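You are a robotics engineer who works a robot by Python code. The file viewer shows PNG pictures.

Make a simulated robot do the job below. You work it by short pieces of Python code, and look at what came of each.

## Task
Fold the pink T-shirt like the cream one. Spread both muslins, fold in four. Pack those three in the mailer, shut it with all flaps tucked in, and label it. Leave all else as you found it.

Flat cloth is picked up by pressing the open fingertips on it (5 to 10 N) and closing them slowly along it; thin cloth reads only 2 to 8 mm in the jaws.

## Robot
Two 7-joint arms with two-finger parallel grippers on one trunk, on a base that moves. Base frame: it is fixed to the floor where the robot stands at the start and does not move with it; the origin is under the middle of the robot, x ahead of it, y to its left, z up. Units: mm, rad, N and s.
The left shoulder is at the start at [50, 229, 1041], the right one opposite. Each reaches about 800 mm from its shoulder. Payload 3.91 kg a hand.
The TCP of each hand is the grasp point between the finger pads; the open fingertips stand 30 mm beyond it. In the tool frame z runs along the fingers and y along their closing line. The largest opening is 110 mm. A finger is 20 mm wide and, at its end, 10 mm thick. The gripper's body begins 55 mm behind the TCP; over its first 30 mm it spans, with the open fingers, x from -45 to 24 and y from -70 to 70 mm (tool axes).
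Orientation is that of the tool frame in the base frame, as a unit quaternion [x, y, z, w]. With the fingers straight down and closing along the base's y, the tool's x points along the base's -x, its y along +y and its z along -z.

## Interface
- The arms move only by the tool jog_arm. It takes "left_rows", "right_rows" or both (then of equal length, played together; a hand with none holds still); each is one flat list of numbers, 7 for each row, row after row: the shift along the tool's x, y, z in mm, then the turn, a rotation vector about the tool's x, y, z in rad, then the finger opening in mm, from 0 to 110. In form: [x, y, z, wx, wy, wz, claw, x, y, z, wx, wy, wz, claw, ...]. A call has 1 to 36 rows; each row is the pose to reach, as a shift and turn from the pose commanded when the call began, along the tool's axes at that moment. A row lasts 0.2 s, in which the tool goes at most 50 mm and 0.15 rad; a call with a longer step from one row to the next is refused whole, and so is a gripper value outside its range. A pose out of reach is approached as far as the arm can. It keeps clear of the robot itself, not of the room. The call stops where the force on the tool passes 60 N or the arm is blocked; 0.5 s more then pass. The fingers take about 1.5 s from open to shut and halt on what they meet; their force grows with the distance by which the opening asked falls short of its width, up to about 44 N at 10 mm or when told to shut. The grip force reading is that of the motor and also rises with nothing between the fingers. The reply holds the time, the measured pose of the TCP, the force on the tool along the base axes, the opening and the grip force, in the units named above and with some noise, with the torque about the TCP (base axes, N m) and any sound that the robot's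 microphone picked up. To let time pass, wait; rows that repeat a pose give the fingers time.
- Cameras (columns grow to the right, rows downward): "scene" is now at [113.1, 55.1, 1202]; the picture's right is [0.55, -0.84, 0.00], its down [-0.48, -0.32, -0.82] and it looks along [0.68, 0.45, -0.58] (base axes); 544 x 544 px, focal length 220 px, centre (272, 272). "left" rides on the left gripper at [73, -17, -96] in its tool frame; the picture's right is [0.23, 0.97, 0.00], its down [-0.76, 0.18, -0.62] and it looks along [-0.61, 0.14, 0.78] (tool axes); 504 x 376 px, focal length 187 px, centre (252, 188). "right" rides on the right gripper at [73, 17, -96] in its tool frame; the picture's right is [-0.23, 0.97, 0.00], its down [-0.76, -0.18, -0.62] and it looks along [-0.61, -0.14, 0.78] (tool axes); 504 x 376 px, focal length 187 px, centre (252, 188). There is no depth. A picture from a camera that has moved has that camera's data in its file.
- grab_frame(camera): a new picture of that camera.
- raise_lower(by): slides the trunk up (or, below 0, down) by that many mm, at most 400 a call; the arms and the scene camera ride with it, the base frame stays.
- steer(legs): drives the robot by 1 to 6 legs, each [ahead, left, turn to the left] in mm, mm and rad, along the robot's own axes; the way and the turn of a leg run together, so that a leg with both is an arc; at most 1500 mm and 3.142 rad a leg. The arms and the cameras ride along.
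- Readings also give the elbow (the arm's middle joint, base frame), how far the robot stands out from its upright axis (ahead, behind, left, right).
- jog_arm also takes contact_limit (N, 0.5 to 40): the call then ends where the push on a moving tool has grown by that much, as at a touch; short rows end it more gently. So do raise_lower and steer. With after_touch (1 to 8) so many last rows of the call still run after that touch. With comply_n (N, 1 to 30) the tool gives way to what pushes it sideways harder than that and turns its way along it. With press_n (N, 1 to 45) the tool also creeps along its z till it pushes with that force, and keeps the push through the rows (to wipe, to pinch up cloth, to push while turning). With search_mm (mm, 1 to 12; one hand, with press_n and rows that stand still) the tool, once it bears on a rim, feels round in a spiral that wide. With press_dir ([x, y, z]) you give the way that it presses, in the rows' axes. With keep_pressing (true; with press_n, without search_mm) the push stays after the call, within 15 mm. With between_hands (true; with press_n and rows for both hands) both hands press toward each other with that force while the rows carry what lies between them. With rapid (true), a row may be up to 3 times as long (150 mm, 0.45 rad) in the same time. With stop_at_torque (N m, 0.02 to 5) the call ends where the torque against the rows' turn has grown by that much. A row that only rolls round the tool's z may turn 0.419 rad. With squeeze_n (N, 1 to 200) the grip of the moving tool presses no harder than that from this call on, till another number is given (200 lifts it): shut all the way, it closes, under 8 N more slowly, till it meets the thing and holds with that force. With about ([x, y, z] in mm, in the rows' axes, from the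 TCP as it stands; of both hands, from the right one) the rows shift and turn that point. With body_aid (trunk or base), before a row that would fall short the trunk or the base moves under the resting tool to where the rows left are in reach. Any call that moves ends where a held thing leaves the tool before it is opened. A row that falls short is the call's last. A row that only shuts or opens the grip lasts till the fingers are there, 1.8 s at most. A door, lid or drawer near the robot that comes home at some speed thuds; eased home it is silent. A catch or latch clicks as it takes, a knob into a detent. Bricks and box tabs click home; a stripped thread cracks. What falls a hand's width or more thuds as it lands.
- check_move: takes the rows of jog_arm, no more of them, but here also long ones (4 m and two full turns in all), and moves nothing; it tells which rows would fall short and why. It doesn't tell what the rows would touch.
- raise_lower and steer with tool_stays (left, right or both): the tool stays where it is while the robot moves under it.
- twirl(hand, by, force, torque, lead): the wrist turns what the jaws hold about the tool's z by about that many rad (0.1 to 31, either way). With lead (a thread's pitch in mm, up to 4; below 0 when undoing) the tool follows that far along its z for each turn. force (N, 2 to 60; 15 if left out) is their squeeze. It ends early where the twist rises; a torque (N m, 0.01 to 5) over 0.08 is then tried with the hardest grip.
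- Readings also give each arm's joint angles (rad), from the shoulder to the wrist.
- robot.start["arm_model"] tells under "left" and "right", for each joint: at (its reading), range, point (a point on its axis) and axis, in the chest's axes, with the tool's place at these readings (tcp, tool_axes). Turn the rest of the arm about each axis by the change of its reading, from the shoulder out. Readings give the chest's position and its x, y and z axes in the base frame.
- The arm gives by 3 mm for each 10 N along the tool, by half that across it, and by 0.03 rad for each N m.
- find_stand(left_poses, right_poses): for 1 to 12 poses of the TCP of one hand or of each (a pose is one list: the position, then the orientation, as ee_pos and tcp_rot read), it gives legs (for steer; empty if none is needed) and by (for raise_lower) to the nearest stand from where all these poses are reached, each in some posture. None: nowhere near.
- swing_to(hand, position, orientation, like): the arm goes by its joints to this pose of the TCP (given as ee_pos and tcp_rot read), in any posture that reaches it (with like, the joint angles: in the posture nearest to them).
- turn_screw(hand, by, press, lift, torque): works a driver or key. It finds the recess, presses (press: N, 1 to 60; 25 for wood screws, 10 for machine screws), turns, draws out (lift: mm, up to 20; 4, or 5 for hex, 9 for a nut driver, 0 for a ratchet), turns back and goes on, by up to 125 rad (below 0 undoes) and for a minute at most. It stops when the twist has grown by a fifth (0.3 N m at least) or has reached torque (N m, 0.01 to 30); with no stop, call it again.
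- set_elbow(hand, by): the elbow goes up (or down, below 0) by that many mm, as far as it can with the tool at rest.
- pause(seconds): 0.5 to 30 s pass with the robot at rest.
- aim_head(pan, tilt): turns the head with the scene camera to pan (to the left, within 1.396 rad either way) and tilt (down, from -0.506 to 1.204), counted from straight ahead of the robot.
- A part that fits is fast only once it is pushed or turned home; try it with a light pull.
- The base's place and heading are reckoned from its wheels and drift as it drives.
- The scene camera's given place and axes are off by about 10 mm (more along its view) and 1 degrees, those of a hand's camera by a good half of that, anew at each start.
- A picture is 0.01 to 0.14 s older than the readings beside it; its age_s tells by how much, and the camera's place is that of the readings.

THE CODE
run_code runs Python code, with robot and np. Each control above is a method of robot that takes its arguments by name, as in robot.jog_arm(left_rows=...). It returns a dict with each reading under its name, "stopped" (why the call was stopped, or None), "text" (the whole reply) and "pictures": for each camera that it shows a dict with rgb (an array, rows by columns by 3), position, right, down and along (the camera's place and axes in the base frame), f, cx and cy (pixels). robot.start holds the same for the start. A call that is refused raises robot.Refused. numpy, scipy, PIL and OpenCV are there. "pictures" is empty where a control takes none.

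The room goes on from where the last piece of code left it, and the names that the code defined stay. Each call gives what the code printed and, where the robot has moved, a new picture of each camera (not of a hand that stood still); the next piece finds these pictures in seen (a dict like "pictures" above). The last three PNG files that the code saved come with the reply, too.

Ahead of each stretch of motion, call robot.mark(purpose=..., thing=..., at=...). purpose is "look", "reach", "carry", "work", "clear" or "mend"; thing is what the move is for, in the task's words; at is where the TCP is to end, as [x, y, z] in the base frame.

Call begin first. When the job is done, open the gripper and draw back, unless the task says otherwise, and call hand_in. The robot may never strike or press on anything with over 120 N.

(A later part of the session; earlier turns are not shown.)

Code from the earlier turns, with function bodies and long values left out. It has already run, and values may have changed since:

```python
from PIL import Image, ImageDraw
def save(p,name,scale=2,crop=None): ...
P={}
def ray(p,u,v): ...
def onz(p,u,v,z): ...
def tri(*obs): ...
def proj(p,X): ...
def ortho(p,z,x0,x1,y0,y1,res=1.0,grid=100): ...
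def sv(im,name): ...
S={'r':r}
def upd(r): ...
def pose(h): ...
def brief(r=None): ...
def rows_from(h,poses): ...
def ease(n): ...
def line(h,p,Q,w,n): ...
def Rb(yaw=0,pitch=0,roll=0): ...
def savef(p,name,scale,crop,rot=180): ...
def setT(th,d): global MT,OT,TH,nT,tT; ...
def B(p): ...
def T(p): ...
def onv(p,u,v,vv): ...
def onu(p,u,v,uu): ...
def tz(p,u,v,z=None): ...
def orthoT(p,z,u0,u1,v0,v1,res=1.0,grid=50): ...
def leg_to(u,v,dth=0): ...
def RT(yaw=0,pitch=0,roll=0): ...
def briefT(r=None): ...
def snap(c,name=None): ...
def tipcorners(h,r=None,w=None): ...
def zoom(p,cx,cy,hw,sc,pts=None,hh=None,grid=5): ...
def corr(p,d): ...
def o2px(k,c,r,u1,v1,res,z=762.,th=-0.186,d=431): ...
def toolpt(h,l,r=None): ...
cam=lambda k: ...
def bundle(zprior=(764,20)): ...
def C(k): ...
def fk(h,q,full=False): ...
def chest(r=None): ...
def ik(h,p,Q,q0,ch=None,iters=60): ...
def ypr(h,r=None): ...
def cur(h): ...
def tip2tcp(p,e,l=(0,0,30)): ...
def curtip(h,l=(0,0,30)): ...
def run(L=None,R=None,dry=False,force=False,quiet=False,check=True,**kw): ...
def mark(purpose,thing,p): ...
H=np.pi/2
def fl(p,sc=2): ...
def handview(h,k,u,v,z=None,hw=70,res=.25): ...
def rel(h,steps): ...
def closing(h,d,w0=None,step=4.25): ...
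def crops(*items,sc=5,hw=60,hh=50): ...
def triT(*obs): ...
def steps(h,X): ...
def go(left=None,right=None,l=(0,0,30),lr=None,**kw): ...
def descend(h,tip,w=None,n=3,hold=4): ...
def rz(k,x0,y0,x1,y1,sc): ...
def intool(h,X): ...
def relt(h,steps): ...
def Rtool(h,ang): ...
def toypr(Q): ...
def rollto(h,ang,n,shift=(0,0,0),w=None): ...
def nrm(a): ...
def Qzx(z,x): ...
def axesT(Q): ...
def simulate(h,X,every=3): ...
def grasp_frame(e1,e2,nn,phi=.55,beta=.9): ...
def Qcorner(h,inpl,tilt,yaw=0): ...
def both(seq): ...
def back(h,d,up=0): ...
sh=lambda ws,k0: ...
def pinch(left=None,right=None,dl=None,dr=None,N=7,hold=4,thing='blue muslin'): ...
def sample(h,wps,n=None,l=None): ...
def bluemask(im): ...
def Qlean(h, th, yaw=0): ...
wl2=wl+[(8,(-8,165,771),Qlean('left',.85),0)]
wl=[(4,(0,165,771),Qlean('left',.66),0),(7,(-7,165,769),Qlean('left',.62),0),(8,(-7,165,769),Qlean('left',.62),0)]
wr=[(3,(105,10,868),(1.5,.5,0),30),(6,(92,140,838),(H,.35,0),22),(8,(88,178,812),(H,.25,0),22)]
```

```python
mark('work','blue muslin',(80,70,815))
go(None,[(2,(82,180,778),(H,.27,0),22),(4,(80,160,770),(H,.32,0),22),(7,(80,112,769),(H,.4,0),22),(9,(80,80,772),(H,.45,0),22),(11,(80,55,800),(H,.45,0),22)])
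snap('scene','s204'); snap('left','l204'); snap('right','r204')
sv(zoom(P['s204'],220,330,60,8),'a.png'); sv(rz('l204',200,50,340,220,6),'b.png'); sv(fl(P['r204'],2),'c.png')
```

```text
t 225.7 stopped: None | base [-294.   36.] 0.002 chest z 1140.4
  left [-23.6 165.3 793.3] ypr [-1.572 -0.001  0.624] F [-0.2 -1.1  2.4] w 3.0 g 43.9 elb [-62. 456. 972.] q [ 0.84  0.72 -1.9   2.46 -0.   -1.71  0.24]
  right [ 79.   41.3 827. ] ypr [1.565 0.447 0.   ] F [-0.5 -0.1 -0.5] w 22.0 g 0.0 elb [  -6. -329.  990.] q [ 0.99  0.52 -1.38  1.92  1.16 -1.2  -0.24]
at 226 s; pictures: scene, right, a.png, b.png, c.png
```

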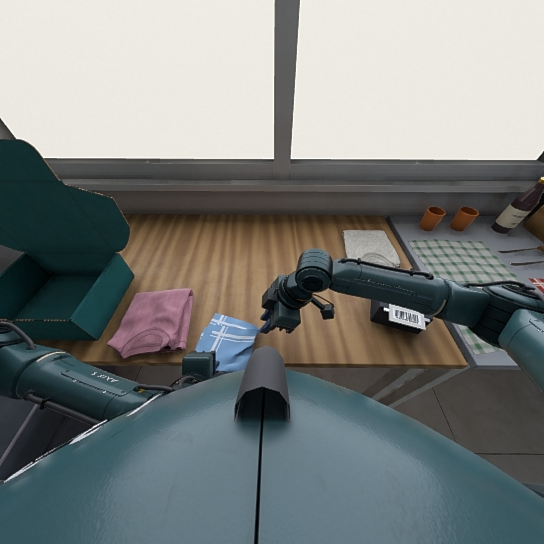

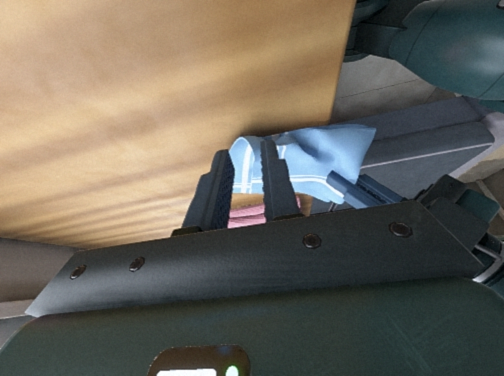

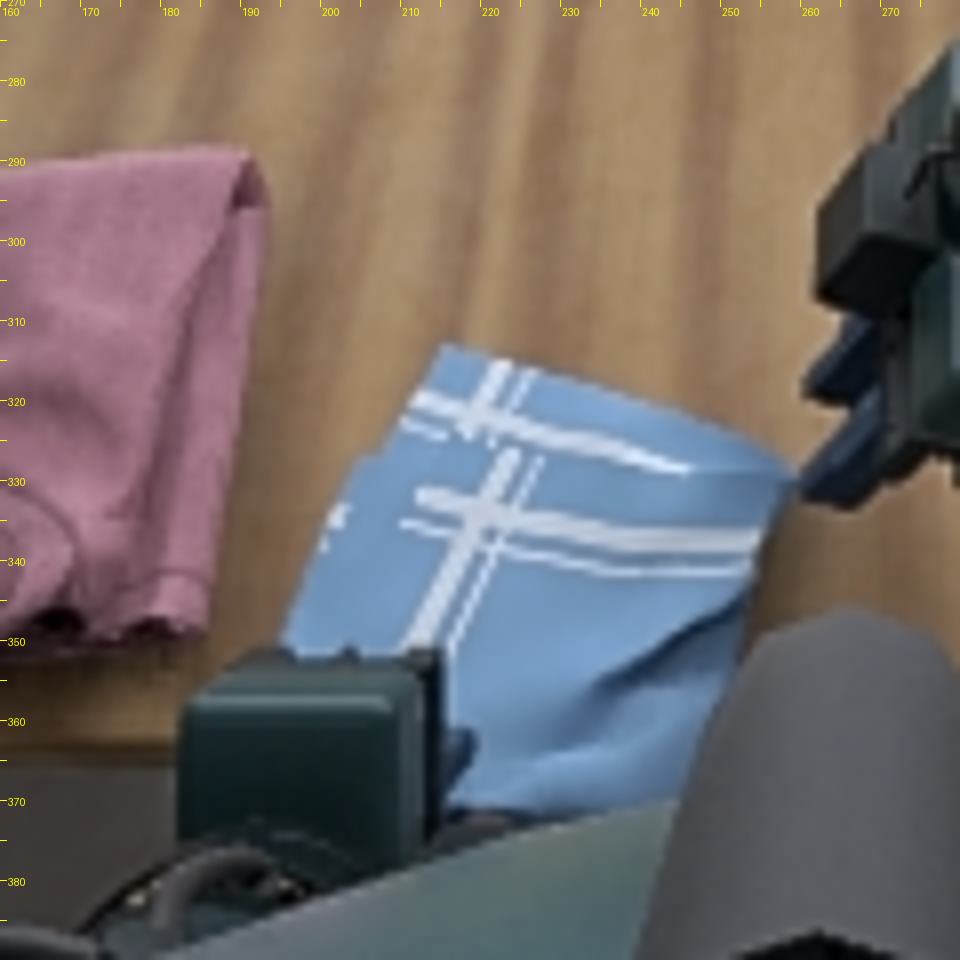

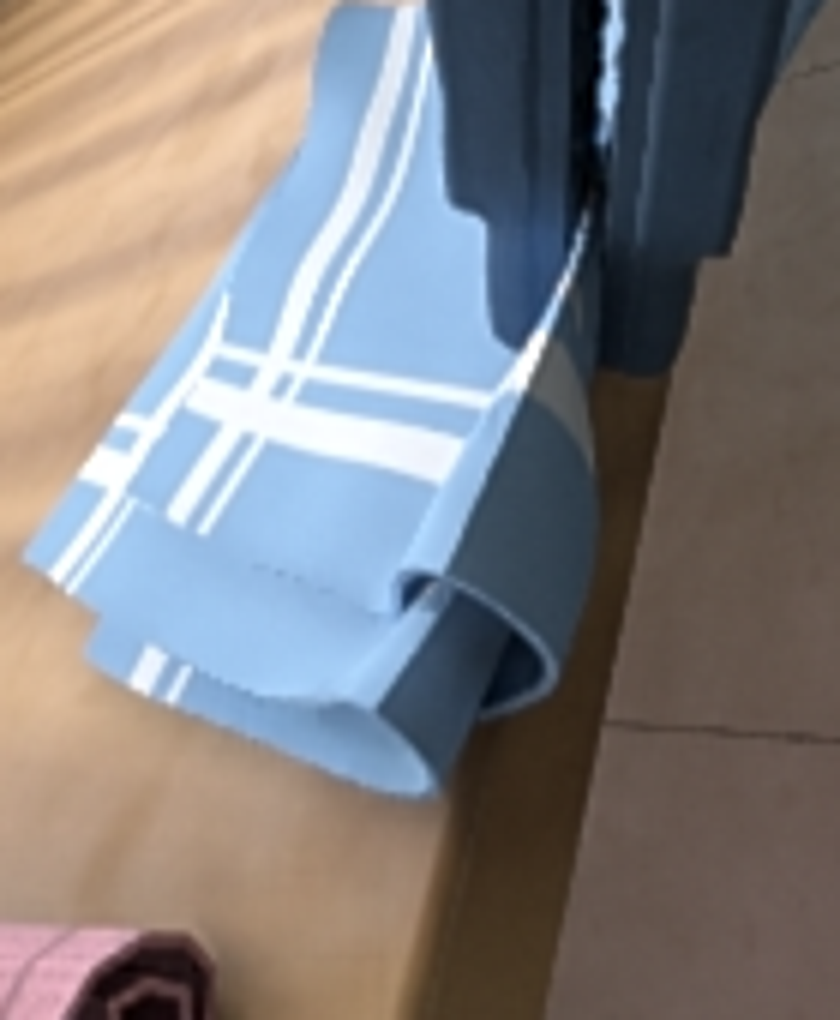

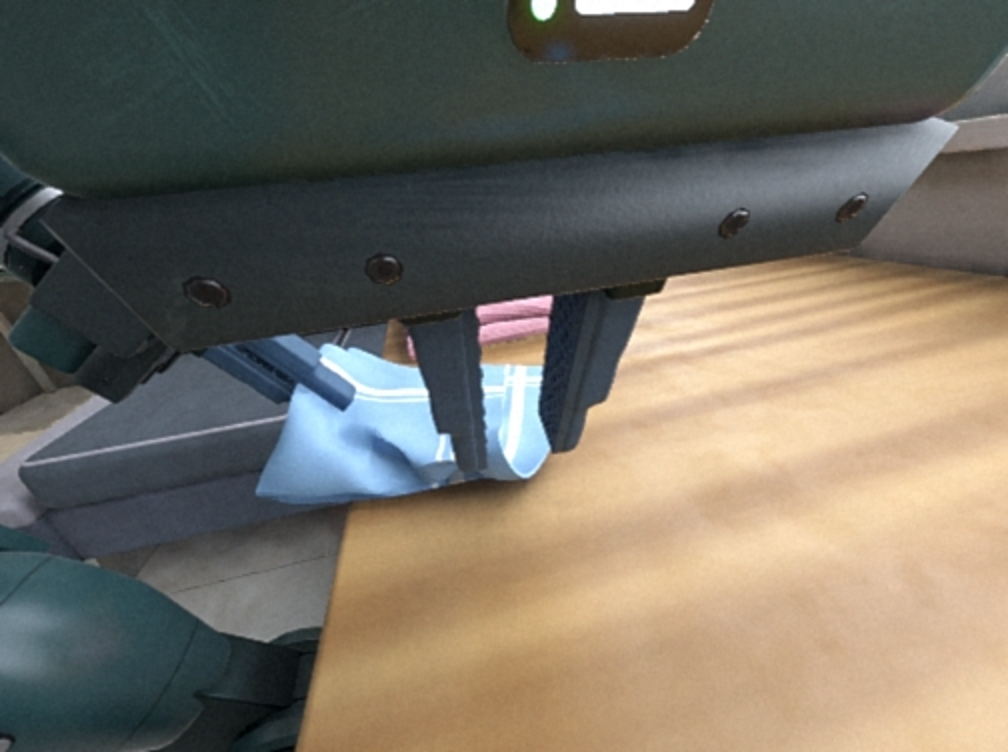

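```python
mark('clear','blue muslin',(10,200,930))
wl=[(2,(-8,165,768),Qlean('left',.60),24),(4,(-12,165,770),Qlean('left',.58),48),(6,(-34,165,795),Qlean('left',.42),50),(8,(-32,172,840),Qlean('left',.25),50),(11,(10,215,905),Qlean('left',.1),50)]
wr=[(3,(75,20,830),(H,.45,0),30),(11,(40,-110,905),(1.4,.4,0),50)]
go(wl,wr)
snap('scene','s205'); snap('left','l205'); snap('right','r205')
sv(zoom(P['s205'],220,340,60,8),'a.png'); sv(fl(P['l205'],2),'b.png'); sv(orthoT(C('l205'),764,-70,170,40,280,.3,20),'c.png')
```

```text
left hand would fall short: row 5, 6, 7, 8, 9, 10, 11 (row 5: the arm would meet the robot's body; short by 9.0 mm and 0.035 rad; another posture of the arm reaches the last pose; with body_aid the robot looks for a place from which the rows are in reach)
at 226 s; pictures: scene, a.png, b.png, c.png
```

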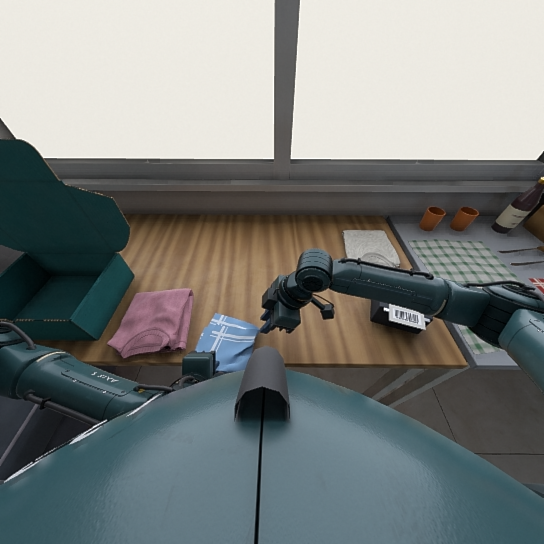

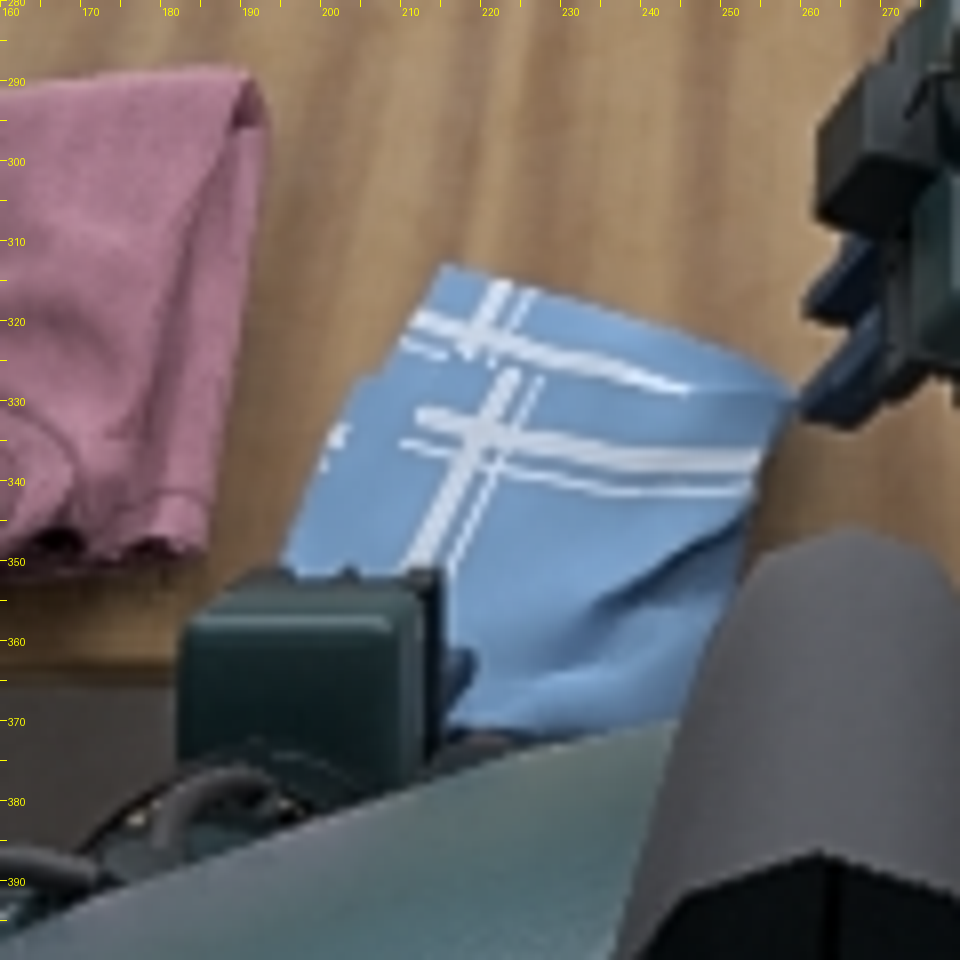

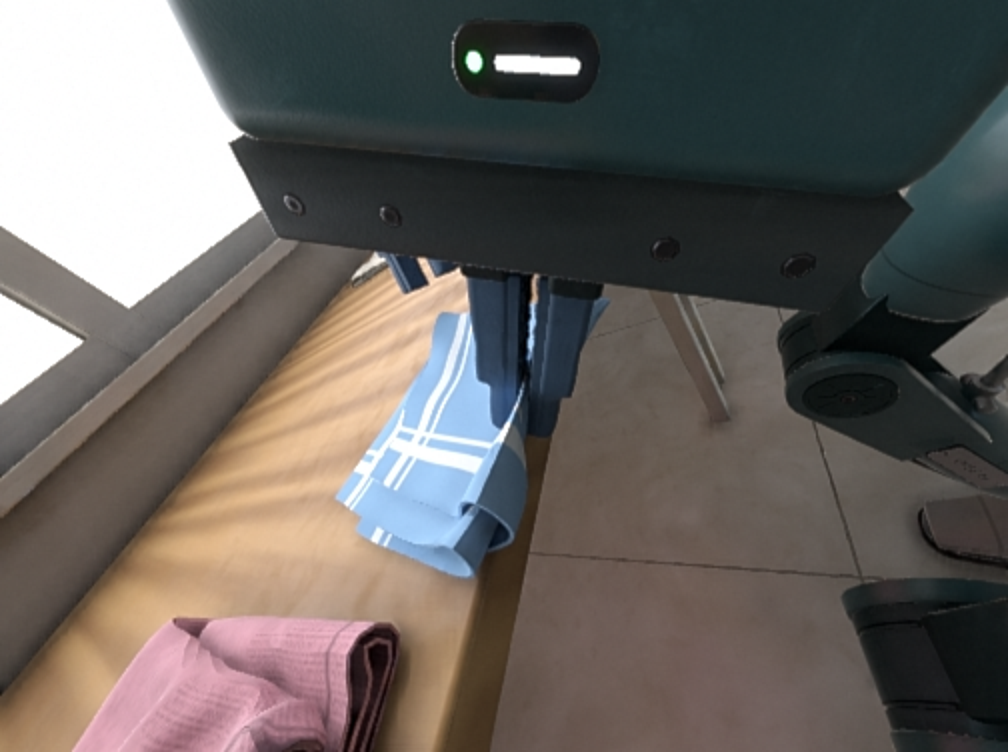

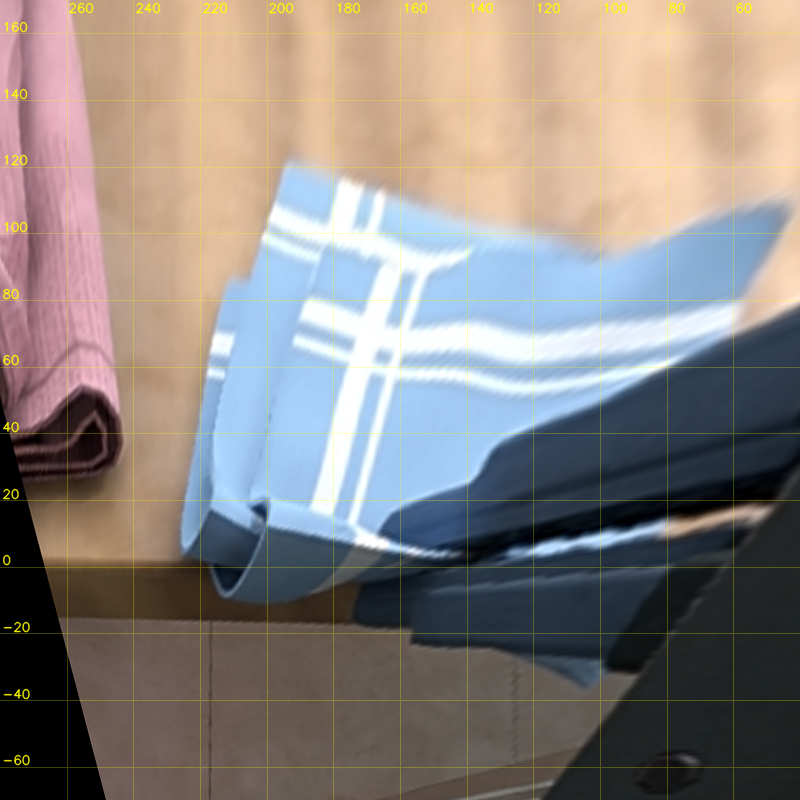

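```python
for var in range(3):
    wl=[[(2,(-8,165,768),Qlean('left',.57),24),(4,(-14,165,769),Qlean('left',.48),48),(6,(-27,167,790),Qlean('left',.30),50),(8,(-20,180,835),Qlean('left',.18),50),(11,(25,215,905),Qlean('left',.05),50)],
        [(2,(-8,165,768),Qlean('left',.55),24),(4,(-12,165,769),Qlean('left',.42),48),(6,(-20,169,790),Qlean('left',.22),50),(8,(-8,185,835),Qlean('left',.10),50),(11,(35,215,905),Qlean('left',.0),50)],
        [(2,(-7,165,768),Qlean('left',.55),24),(4,(-9,165,770),Qlean('left',.40),48),(6,(-10,172,795),Qlean('left',.2),50),(8,(5,190,840),Qlean('left',.08),50),(11,(45,215,905),Qlean('left',.0),50)]][var]
    r=go(wl,wr)
    if r is not None: break
print(var)
snap('scene','s205'); snap('left','l205'); snap('right','r205')
sv(zoom(P['s205'],220,340,60,8),'a.png'); sv(fl(P['l205'],2),'b.png'); sv(orthoT(C('l205'),764,-70,170,40,280,.3,20),'c.png')
```

```text
left hand would fall short: row 7, 8 (row 7: joint 4 at its end (1 is at the shoulder); short by 12.0 mm and 0.035 rad; another posture of the arm reaches the last pose; with body_aid the robot looks for a place from which the rows are in reach)
t 228.4 stopped: None | base [-294.   36.] 0.002 chest z 1141.0
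  left [ 35.5 214.5 934.7] ypr [-1.569  0.005 -0.004] F [-0.4 -0.4  0.2] w 49.8 g 0.0 elb [ -46.  502. 1084.] q [ 1.26  0.92 -1.3   2.32  1.45 -1.71 -0.21]
  right [  39.5 -121.9  932.9] ypr [1.406 0.407 0.006] F [-0.1 -0.1 -0.1] w 50.0 g 0.1 elb [-106. -464. 1074.] q [ 1.06  1.12 -1.14  2.35  1.49 -1.3  -0.24]
1
at 228 s; pictures: scene, right, left, a.png, b.png, c.png
```

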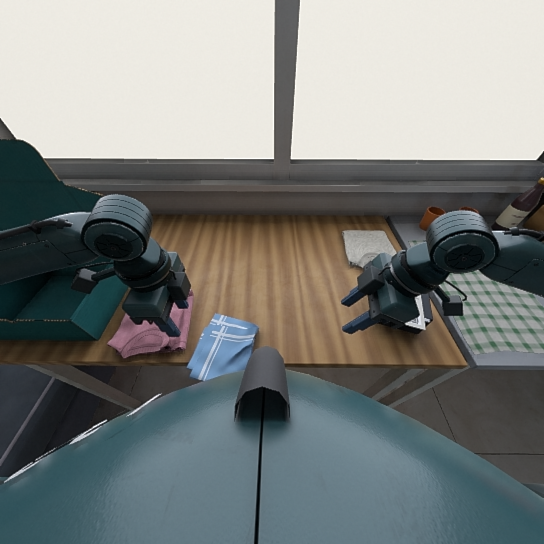

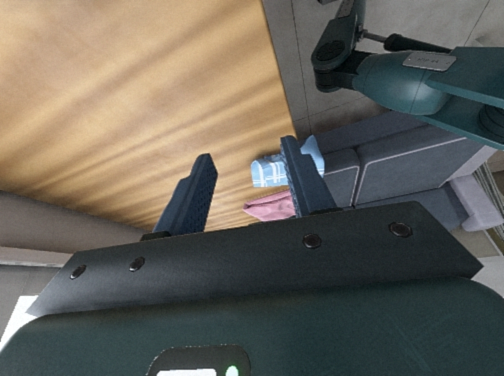

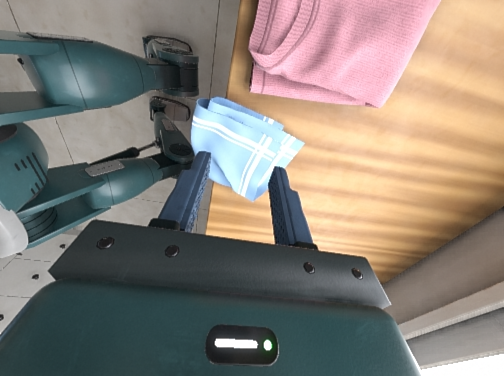

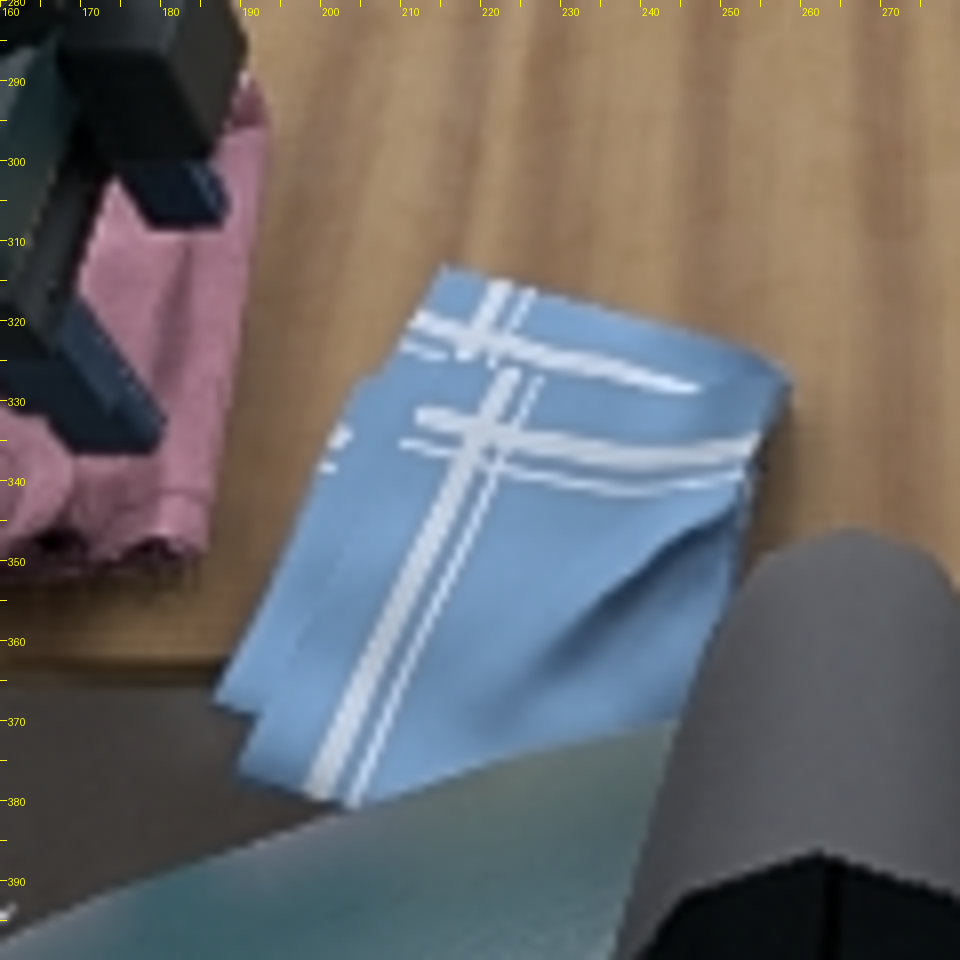

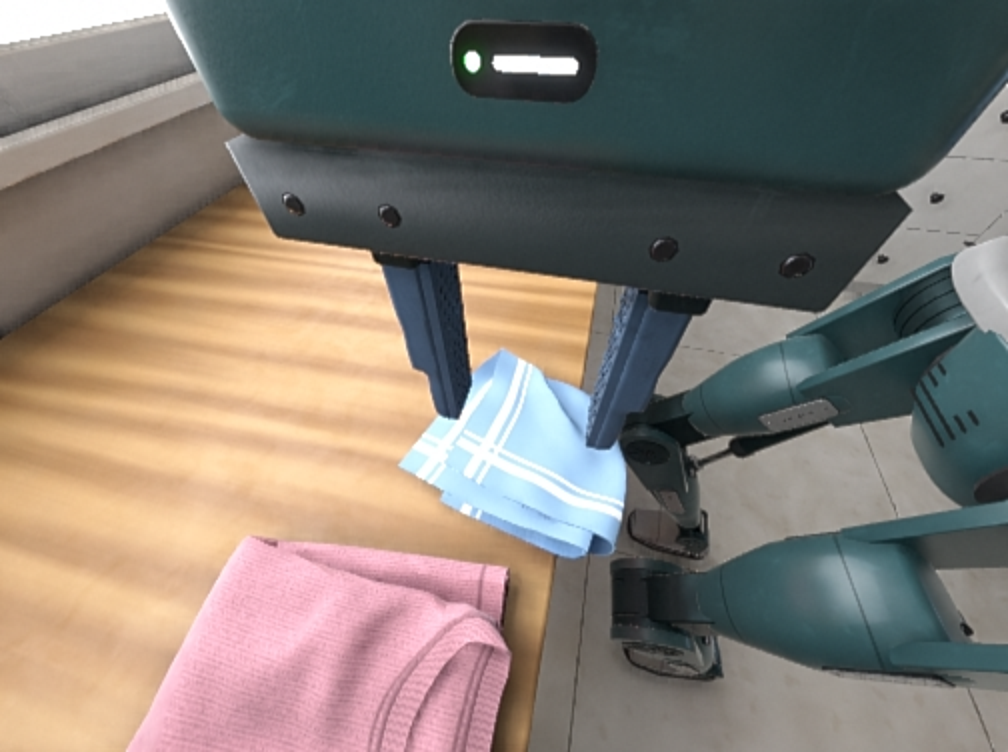

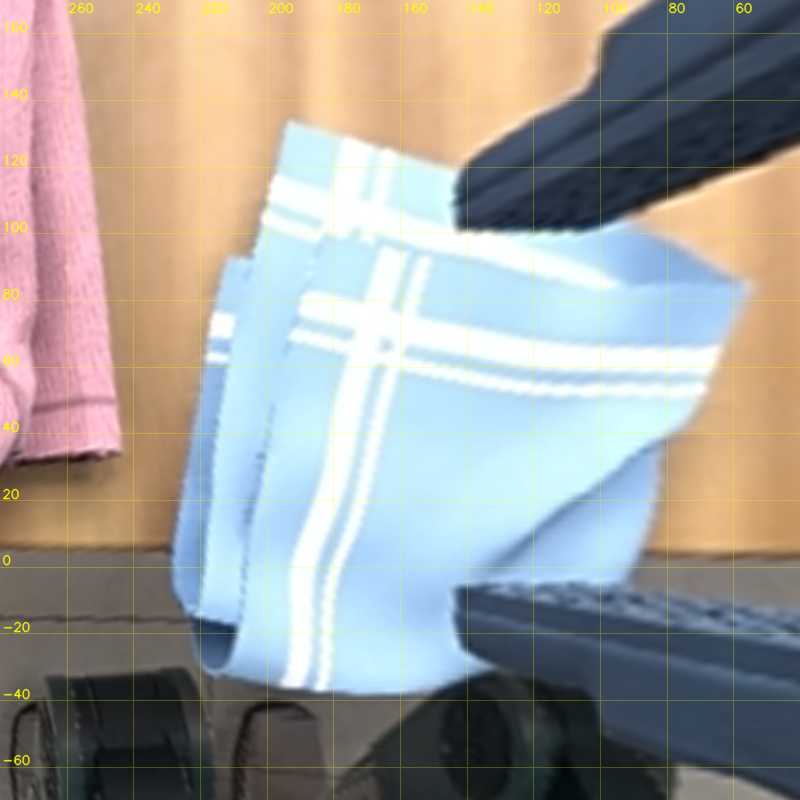

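```python
mark('look','second muslin',cur('right'))
upd(robot.aim_head(pan=-1.3,tilt=0.35))
snap('scene','s206')
sv(np.array(Image.fromarray(P['s206']['rgb']).resize((1632,1632),Image.BICUBIC)),'a.png')
sv(zoom(P['s206'],270,270,50,10),'b.png')
```

```text
at 230 s; pictures: scene, a.png, b.png
```

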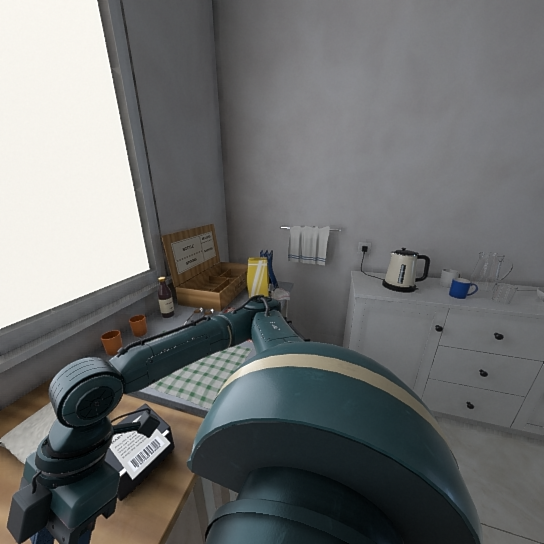

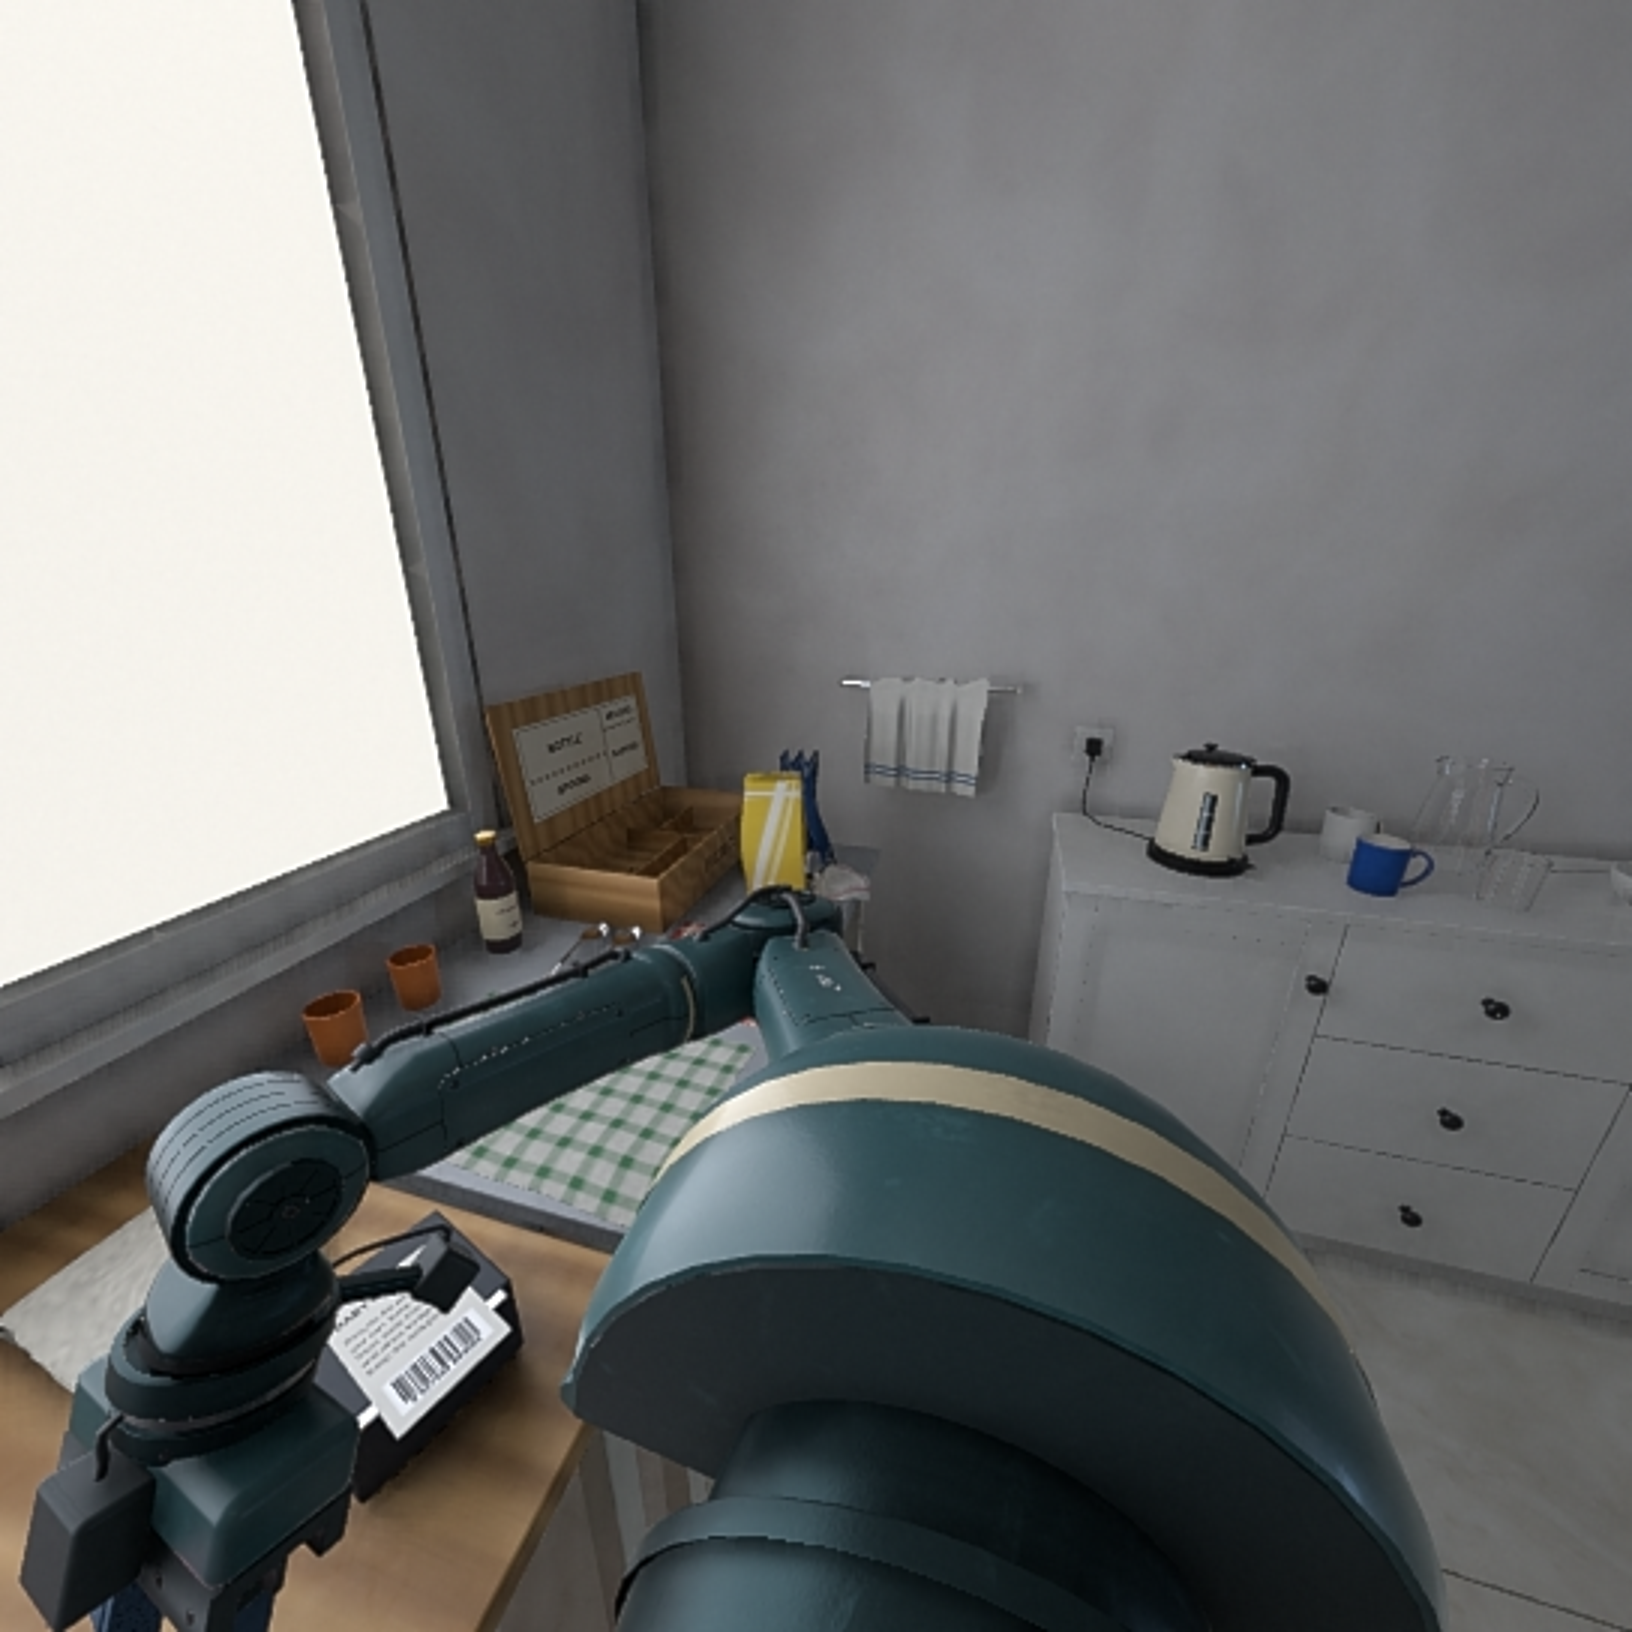

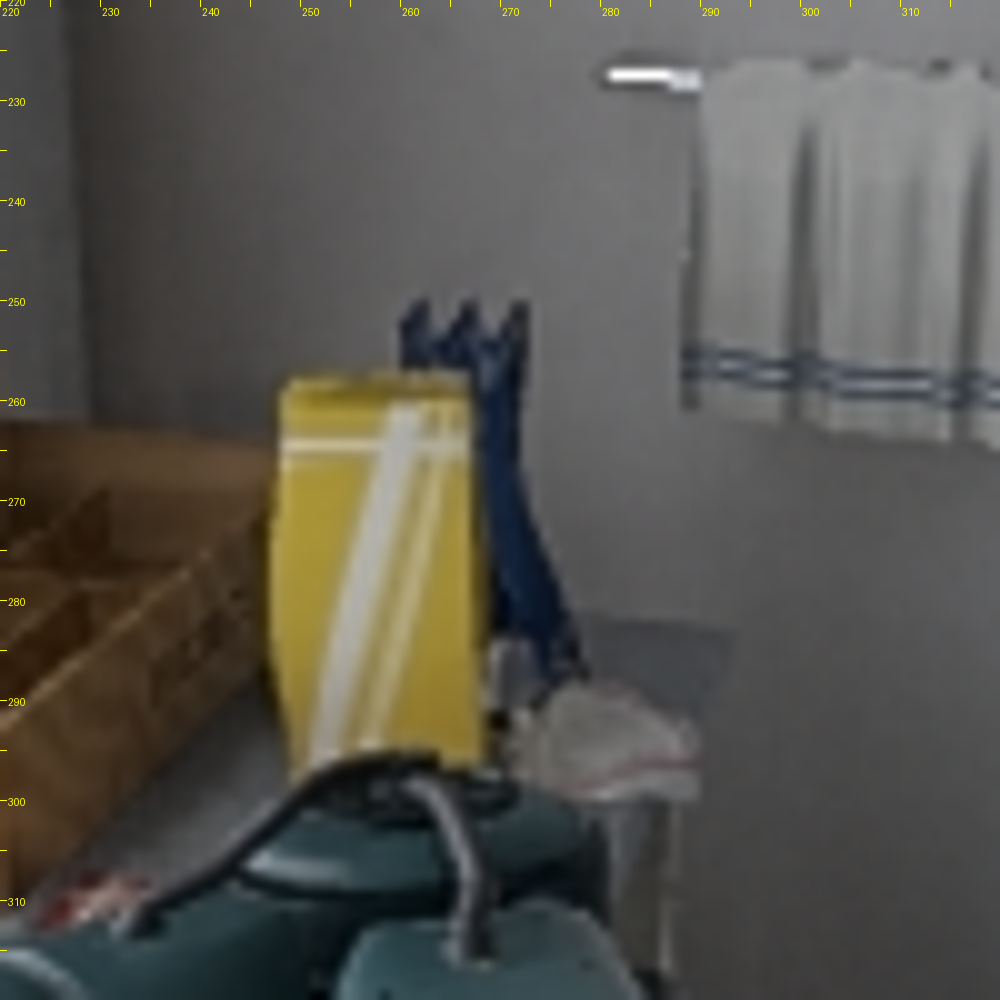

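```python
print('cloth',triT(('s206',283,294),('s1',502,239),('s24',297,284)))
print('cloth z',tz(C('s206'),283,296,775),tz(C('s24'),297,286,775),tz(C('s1'),502,241,775))
print('yellow bottom',tz(C('s24'),268,291,760),tz(C('s24'),285,291,760),tz(C('s1'),445,236,760),tz(C('s1'),474,243,760))
print('table corner',tz(C('s206'),293.5,283.5,760),tz(C('s24'),308,276,760),tz(C('s1'),538,236,760))
print('sideboard plinth',tz(C('s206'),436,418,0),tz(C('s206'),543,440,0),tz(C('s24'),415,402,0),tz(C('s24'),543,430,0))
print('sb top corner',triT(('s206',355.5,297),('s24',367.5,284)), triT(('s206',351.5,271.5),('s24',364.5,267)))
print('knob',triT(('s206',439,328),('s24',451,316.5)))
print(S['r']['text'])
```

```text
cloth (array([   11.3, -1143.3,   789.7]), [10.6, 7.5, 8.5])
cloth z [    5.36680614 -1161.05025831   775.        ] [    9.68130124 -1125.71972312   775.        ] [   23.02766309 -1171.20322033   775.        ]
yellow bottom [  158.25323911 -1033.45759954   760.        ] [   65.78522794 -1064.15700083   760.        ] [  156.62107167 -1040.07519637   760.        ] [   70.42101023 -1089.20686673   760.        ]
table corner [  -13.48362936 -1389.02251205   760.        ] [  -13.55118902 -1377.58827845   760.        ] [   -0.94304521 -1399.20298149   760.        ]
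sideboard plinth [ -961.9908181  -1279.36809651     0.        ] [-1497.26838922 -1294.33922341     0.        ] [ -766.24291506 -1286.57478064     0.        ] [-1411.09502674 -1304.79191608     0.        ]
sb top corner (array([ -374.6, -1161.2,   820.1]), [2.6, 2.6]) (array([ -394.3, -1710.4,   768.4]), [1.3, 1.3])
knob (array([ -826.3, -1266. ,   645.9]), [1.0, 1.0])
time: 230.3
left_ee_pos: [498.1, 124.5, 934.9]
left_tcp_rot: [0.769, 0.639, -0.003, 0.0]
left_ft_force: [-0.5, -0.2, 0.3]
left_ft_torque: [0.04, -0.06, 0.03]
left_gripper_width: 49.8
left_grip_force: 0.1
left_joint angles: [1.26, 0.925, -1.295, 2.316, 1.456, -1.712, -0.209]
left_elbow: [471.0, 422.0, 1084.1]
right_ee_pos: [439.8, -206.8, 932.7]
right_tcp_rot: [-0.562, 0.803, 0.117, 0.163]
right_ft_force: [0.0, 0.0, -0.3]
right_ft_torque: [0.02, 0.0, 0.0]
right_gripper_width: 50.0
right_grip_force: 0.1
right_joint angles: [1.063, 1.119, -1.147, 2.353, 1.489, -1.3, -0.239]
right_elbow: [235.0, -516.1, 1073.8]
trunk travel left (down, up): [-361.0, 142.0]
robot x, y, heading: [141.3, 10.3, -0.184]
stands out: [390.0, 300.0, 530.0, 560.0]
chest position: [144.5, 10.4, 1141.0]
chest axes: [[0.9825, -0.1865, 0.0], [0.1865, 0.9825, 0.0], [0.0, 0.0, 1.0]]
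head pan, tilt: [-1.3, 0.353]
at 230 s; pictures: none, as the robot has not moved
```

```python
mark('reach','second muslin',(-30,-1010,933))
upd(robot.steer(legs=[leg_to(-370,-850)]))
upd(robot.aim_head(pan=-0.45,tilt=0.65))
briefT()
snap('scene','s207'); snap('left','l207'); snap('right','r207')
sv(np.array(Image.fromarray(P['s207']['rgb']).resize((1632,1632),Image.BICUBIC)),'a.png'); sv(fl(P['l207'],2),'b.png'); sv(fl(P['r207'],2),'c.png')
```

```text
t 239.8 stopped: None | base [-364. -848.] 0.008 chest z 1140.8
  left [ -38.4 -668.2  935. ] ypr [-1.563  0.003 -0.003] F [ 0.  -0.2  0.4] w 49.8 g 0.1 elb [-122. -381. 1084.] q [ 1.26  0.93 -1.3   2.32  1.46 -1.71 -0.21]
  right [  -32.3 -1004.6   932.9] ypr [1.412 0.405 0.006] F [-0.  -0.4 -0.6] w 50.0 g 0.1 elb [ -175. -1347.  1074.] q [ 1.06  1.12 -1.15  2.35  1.49 -1.3  -0.24]
at 240 s; pictures: scene, right, left, a.png, b.png, c.png
```

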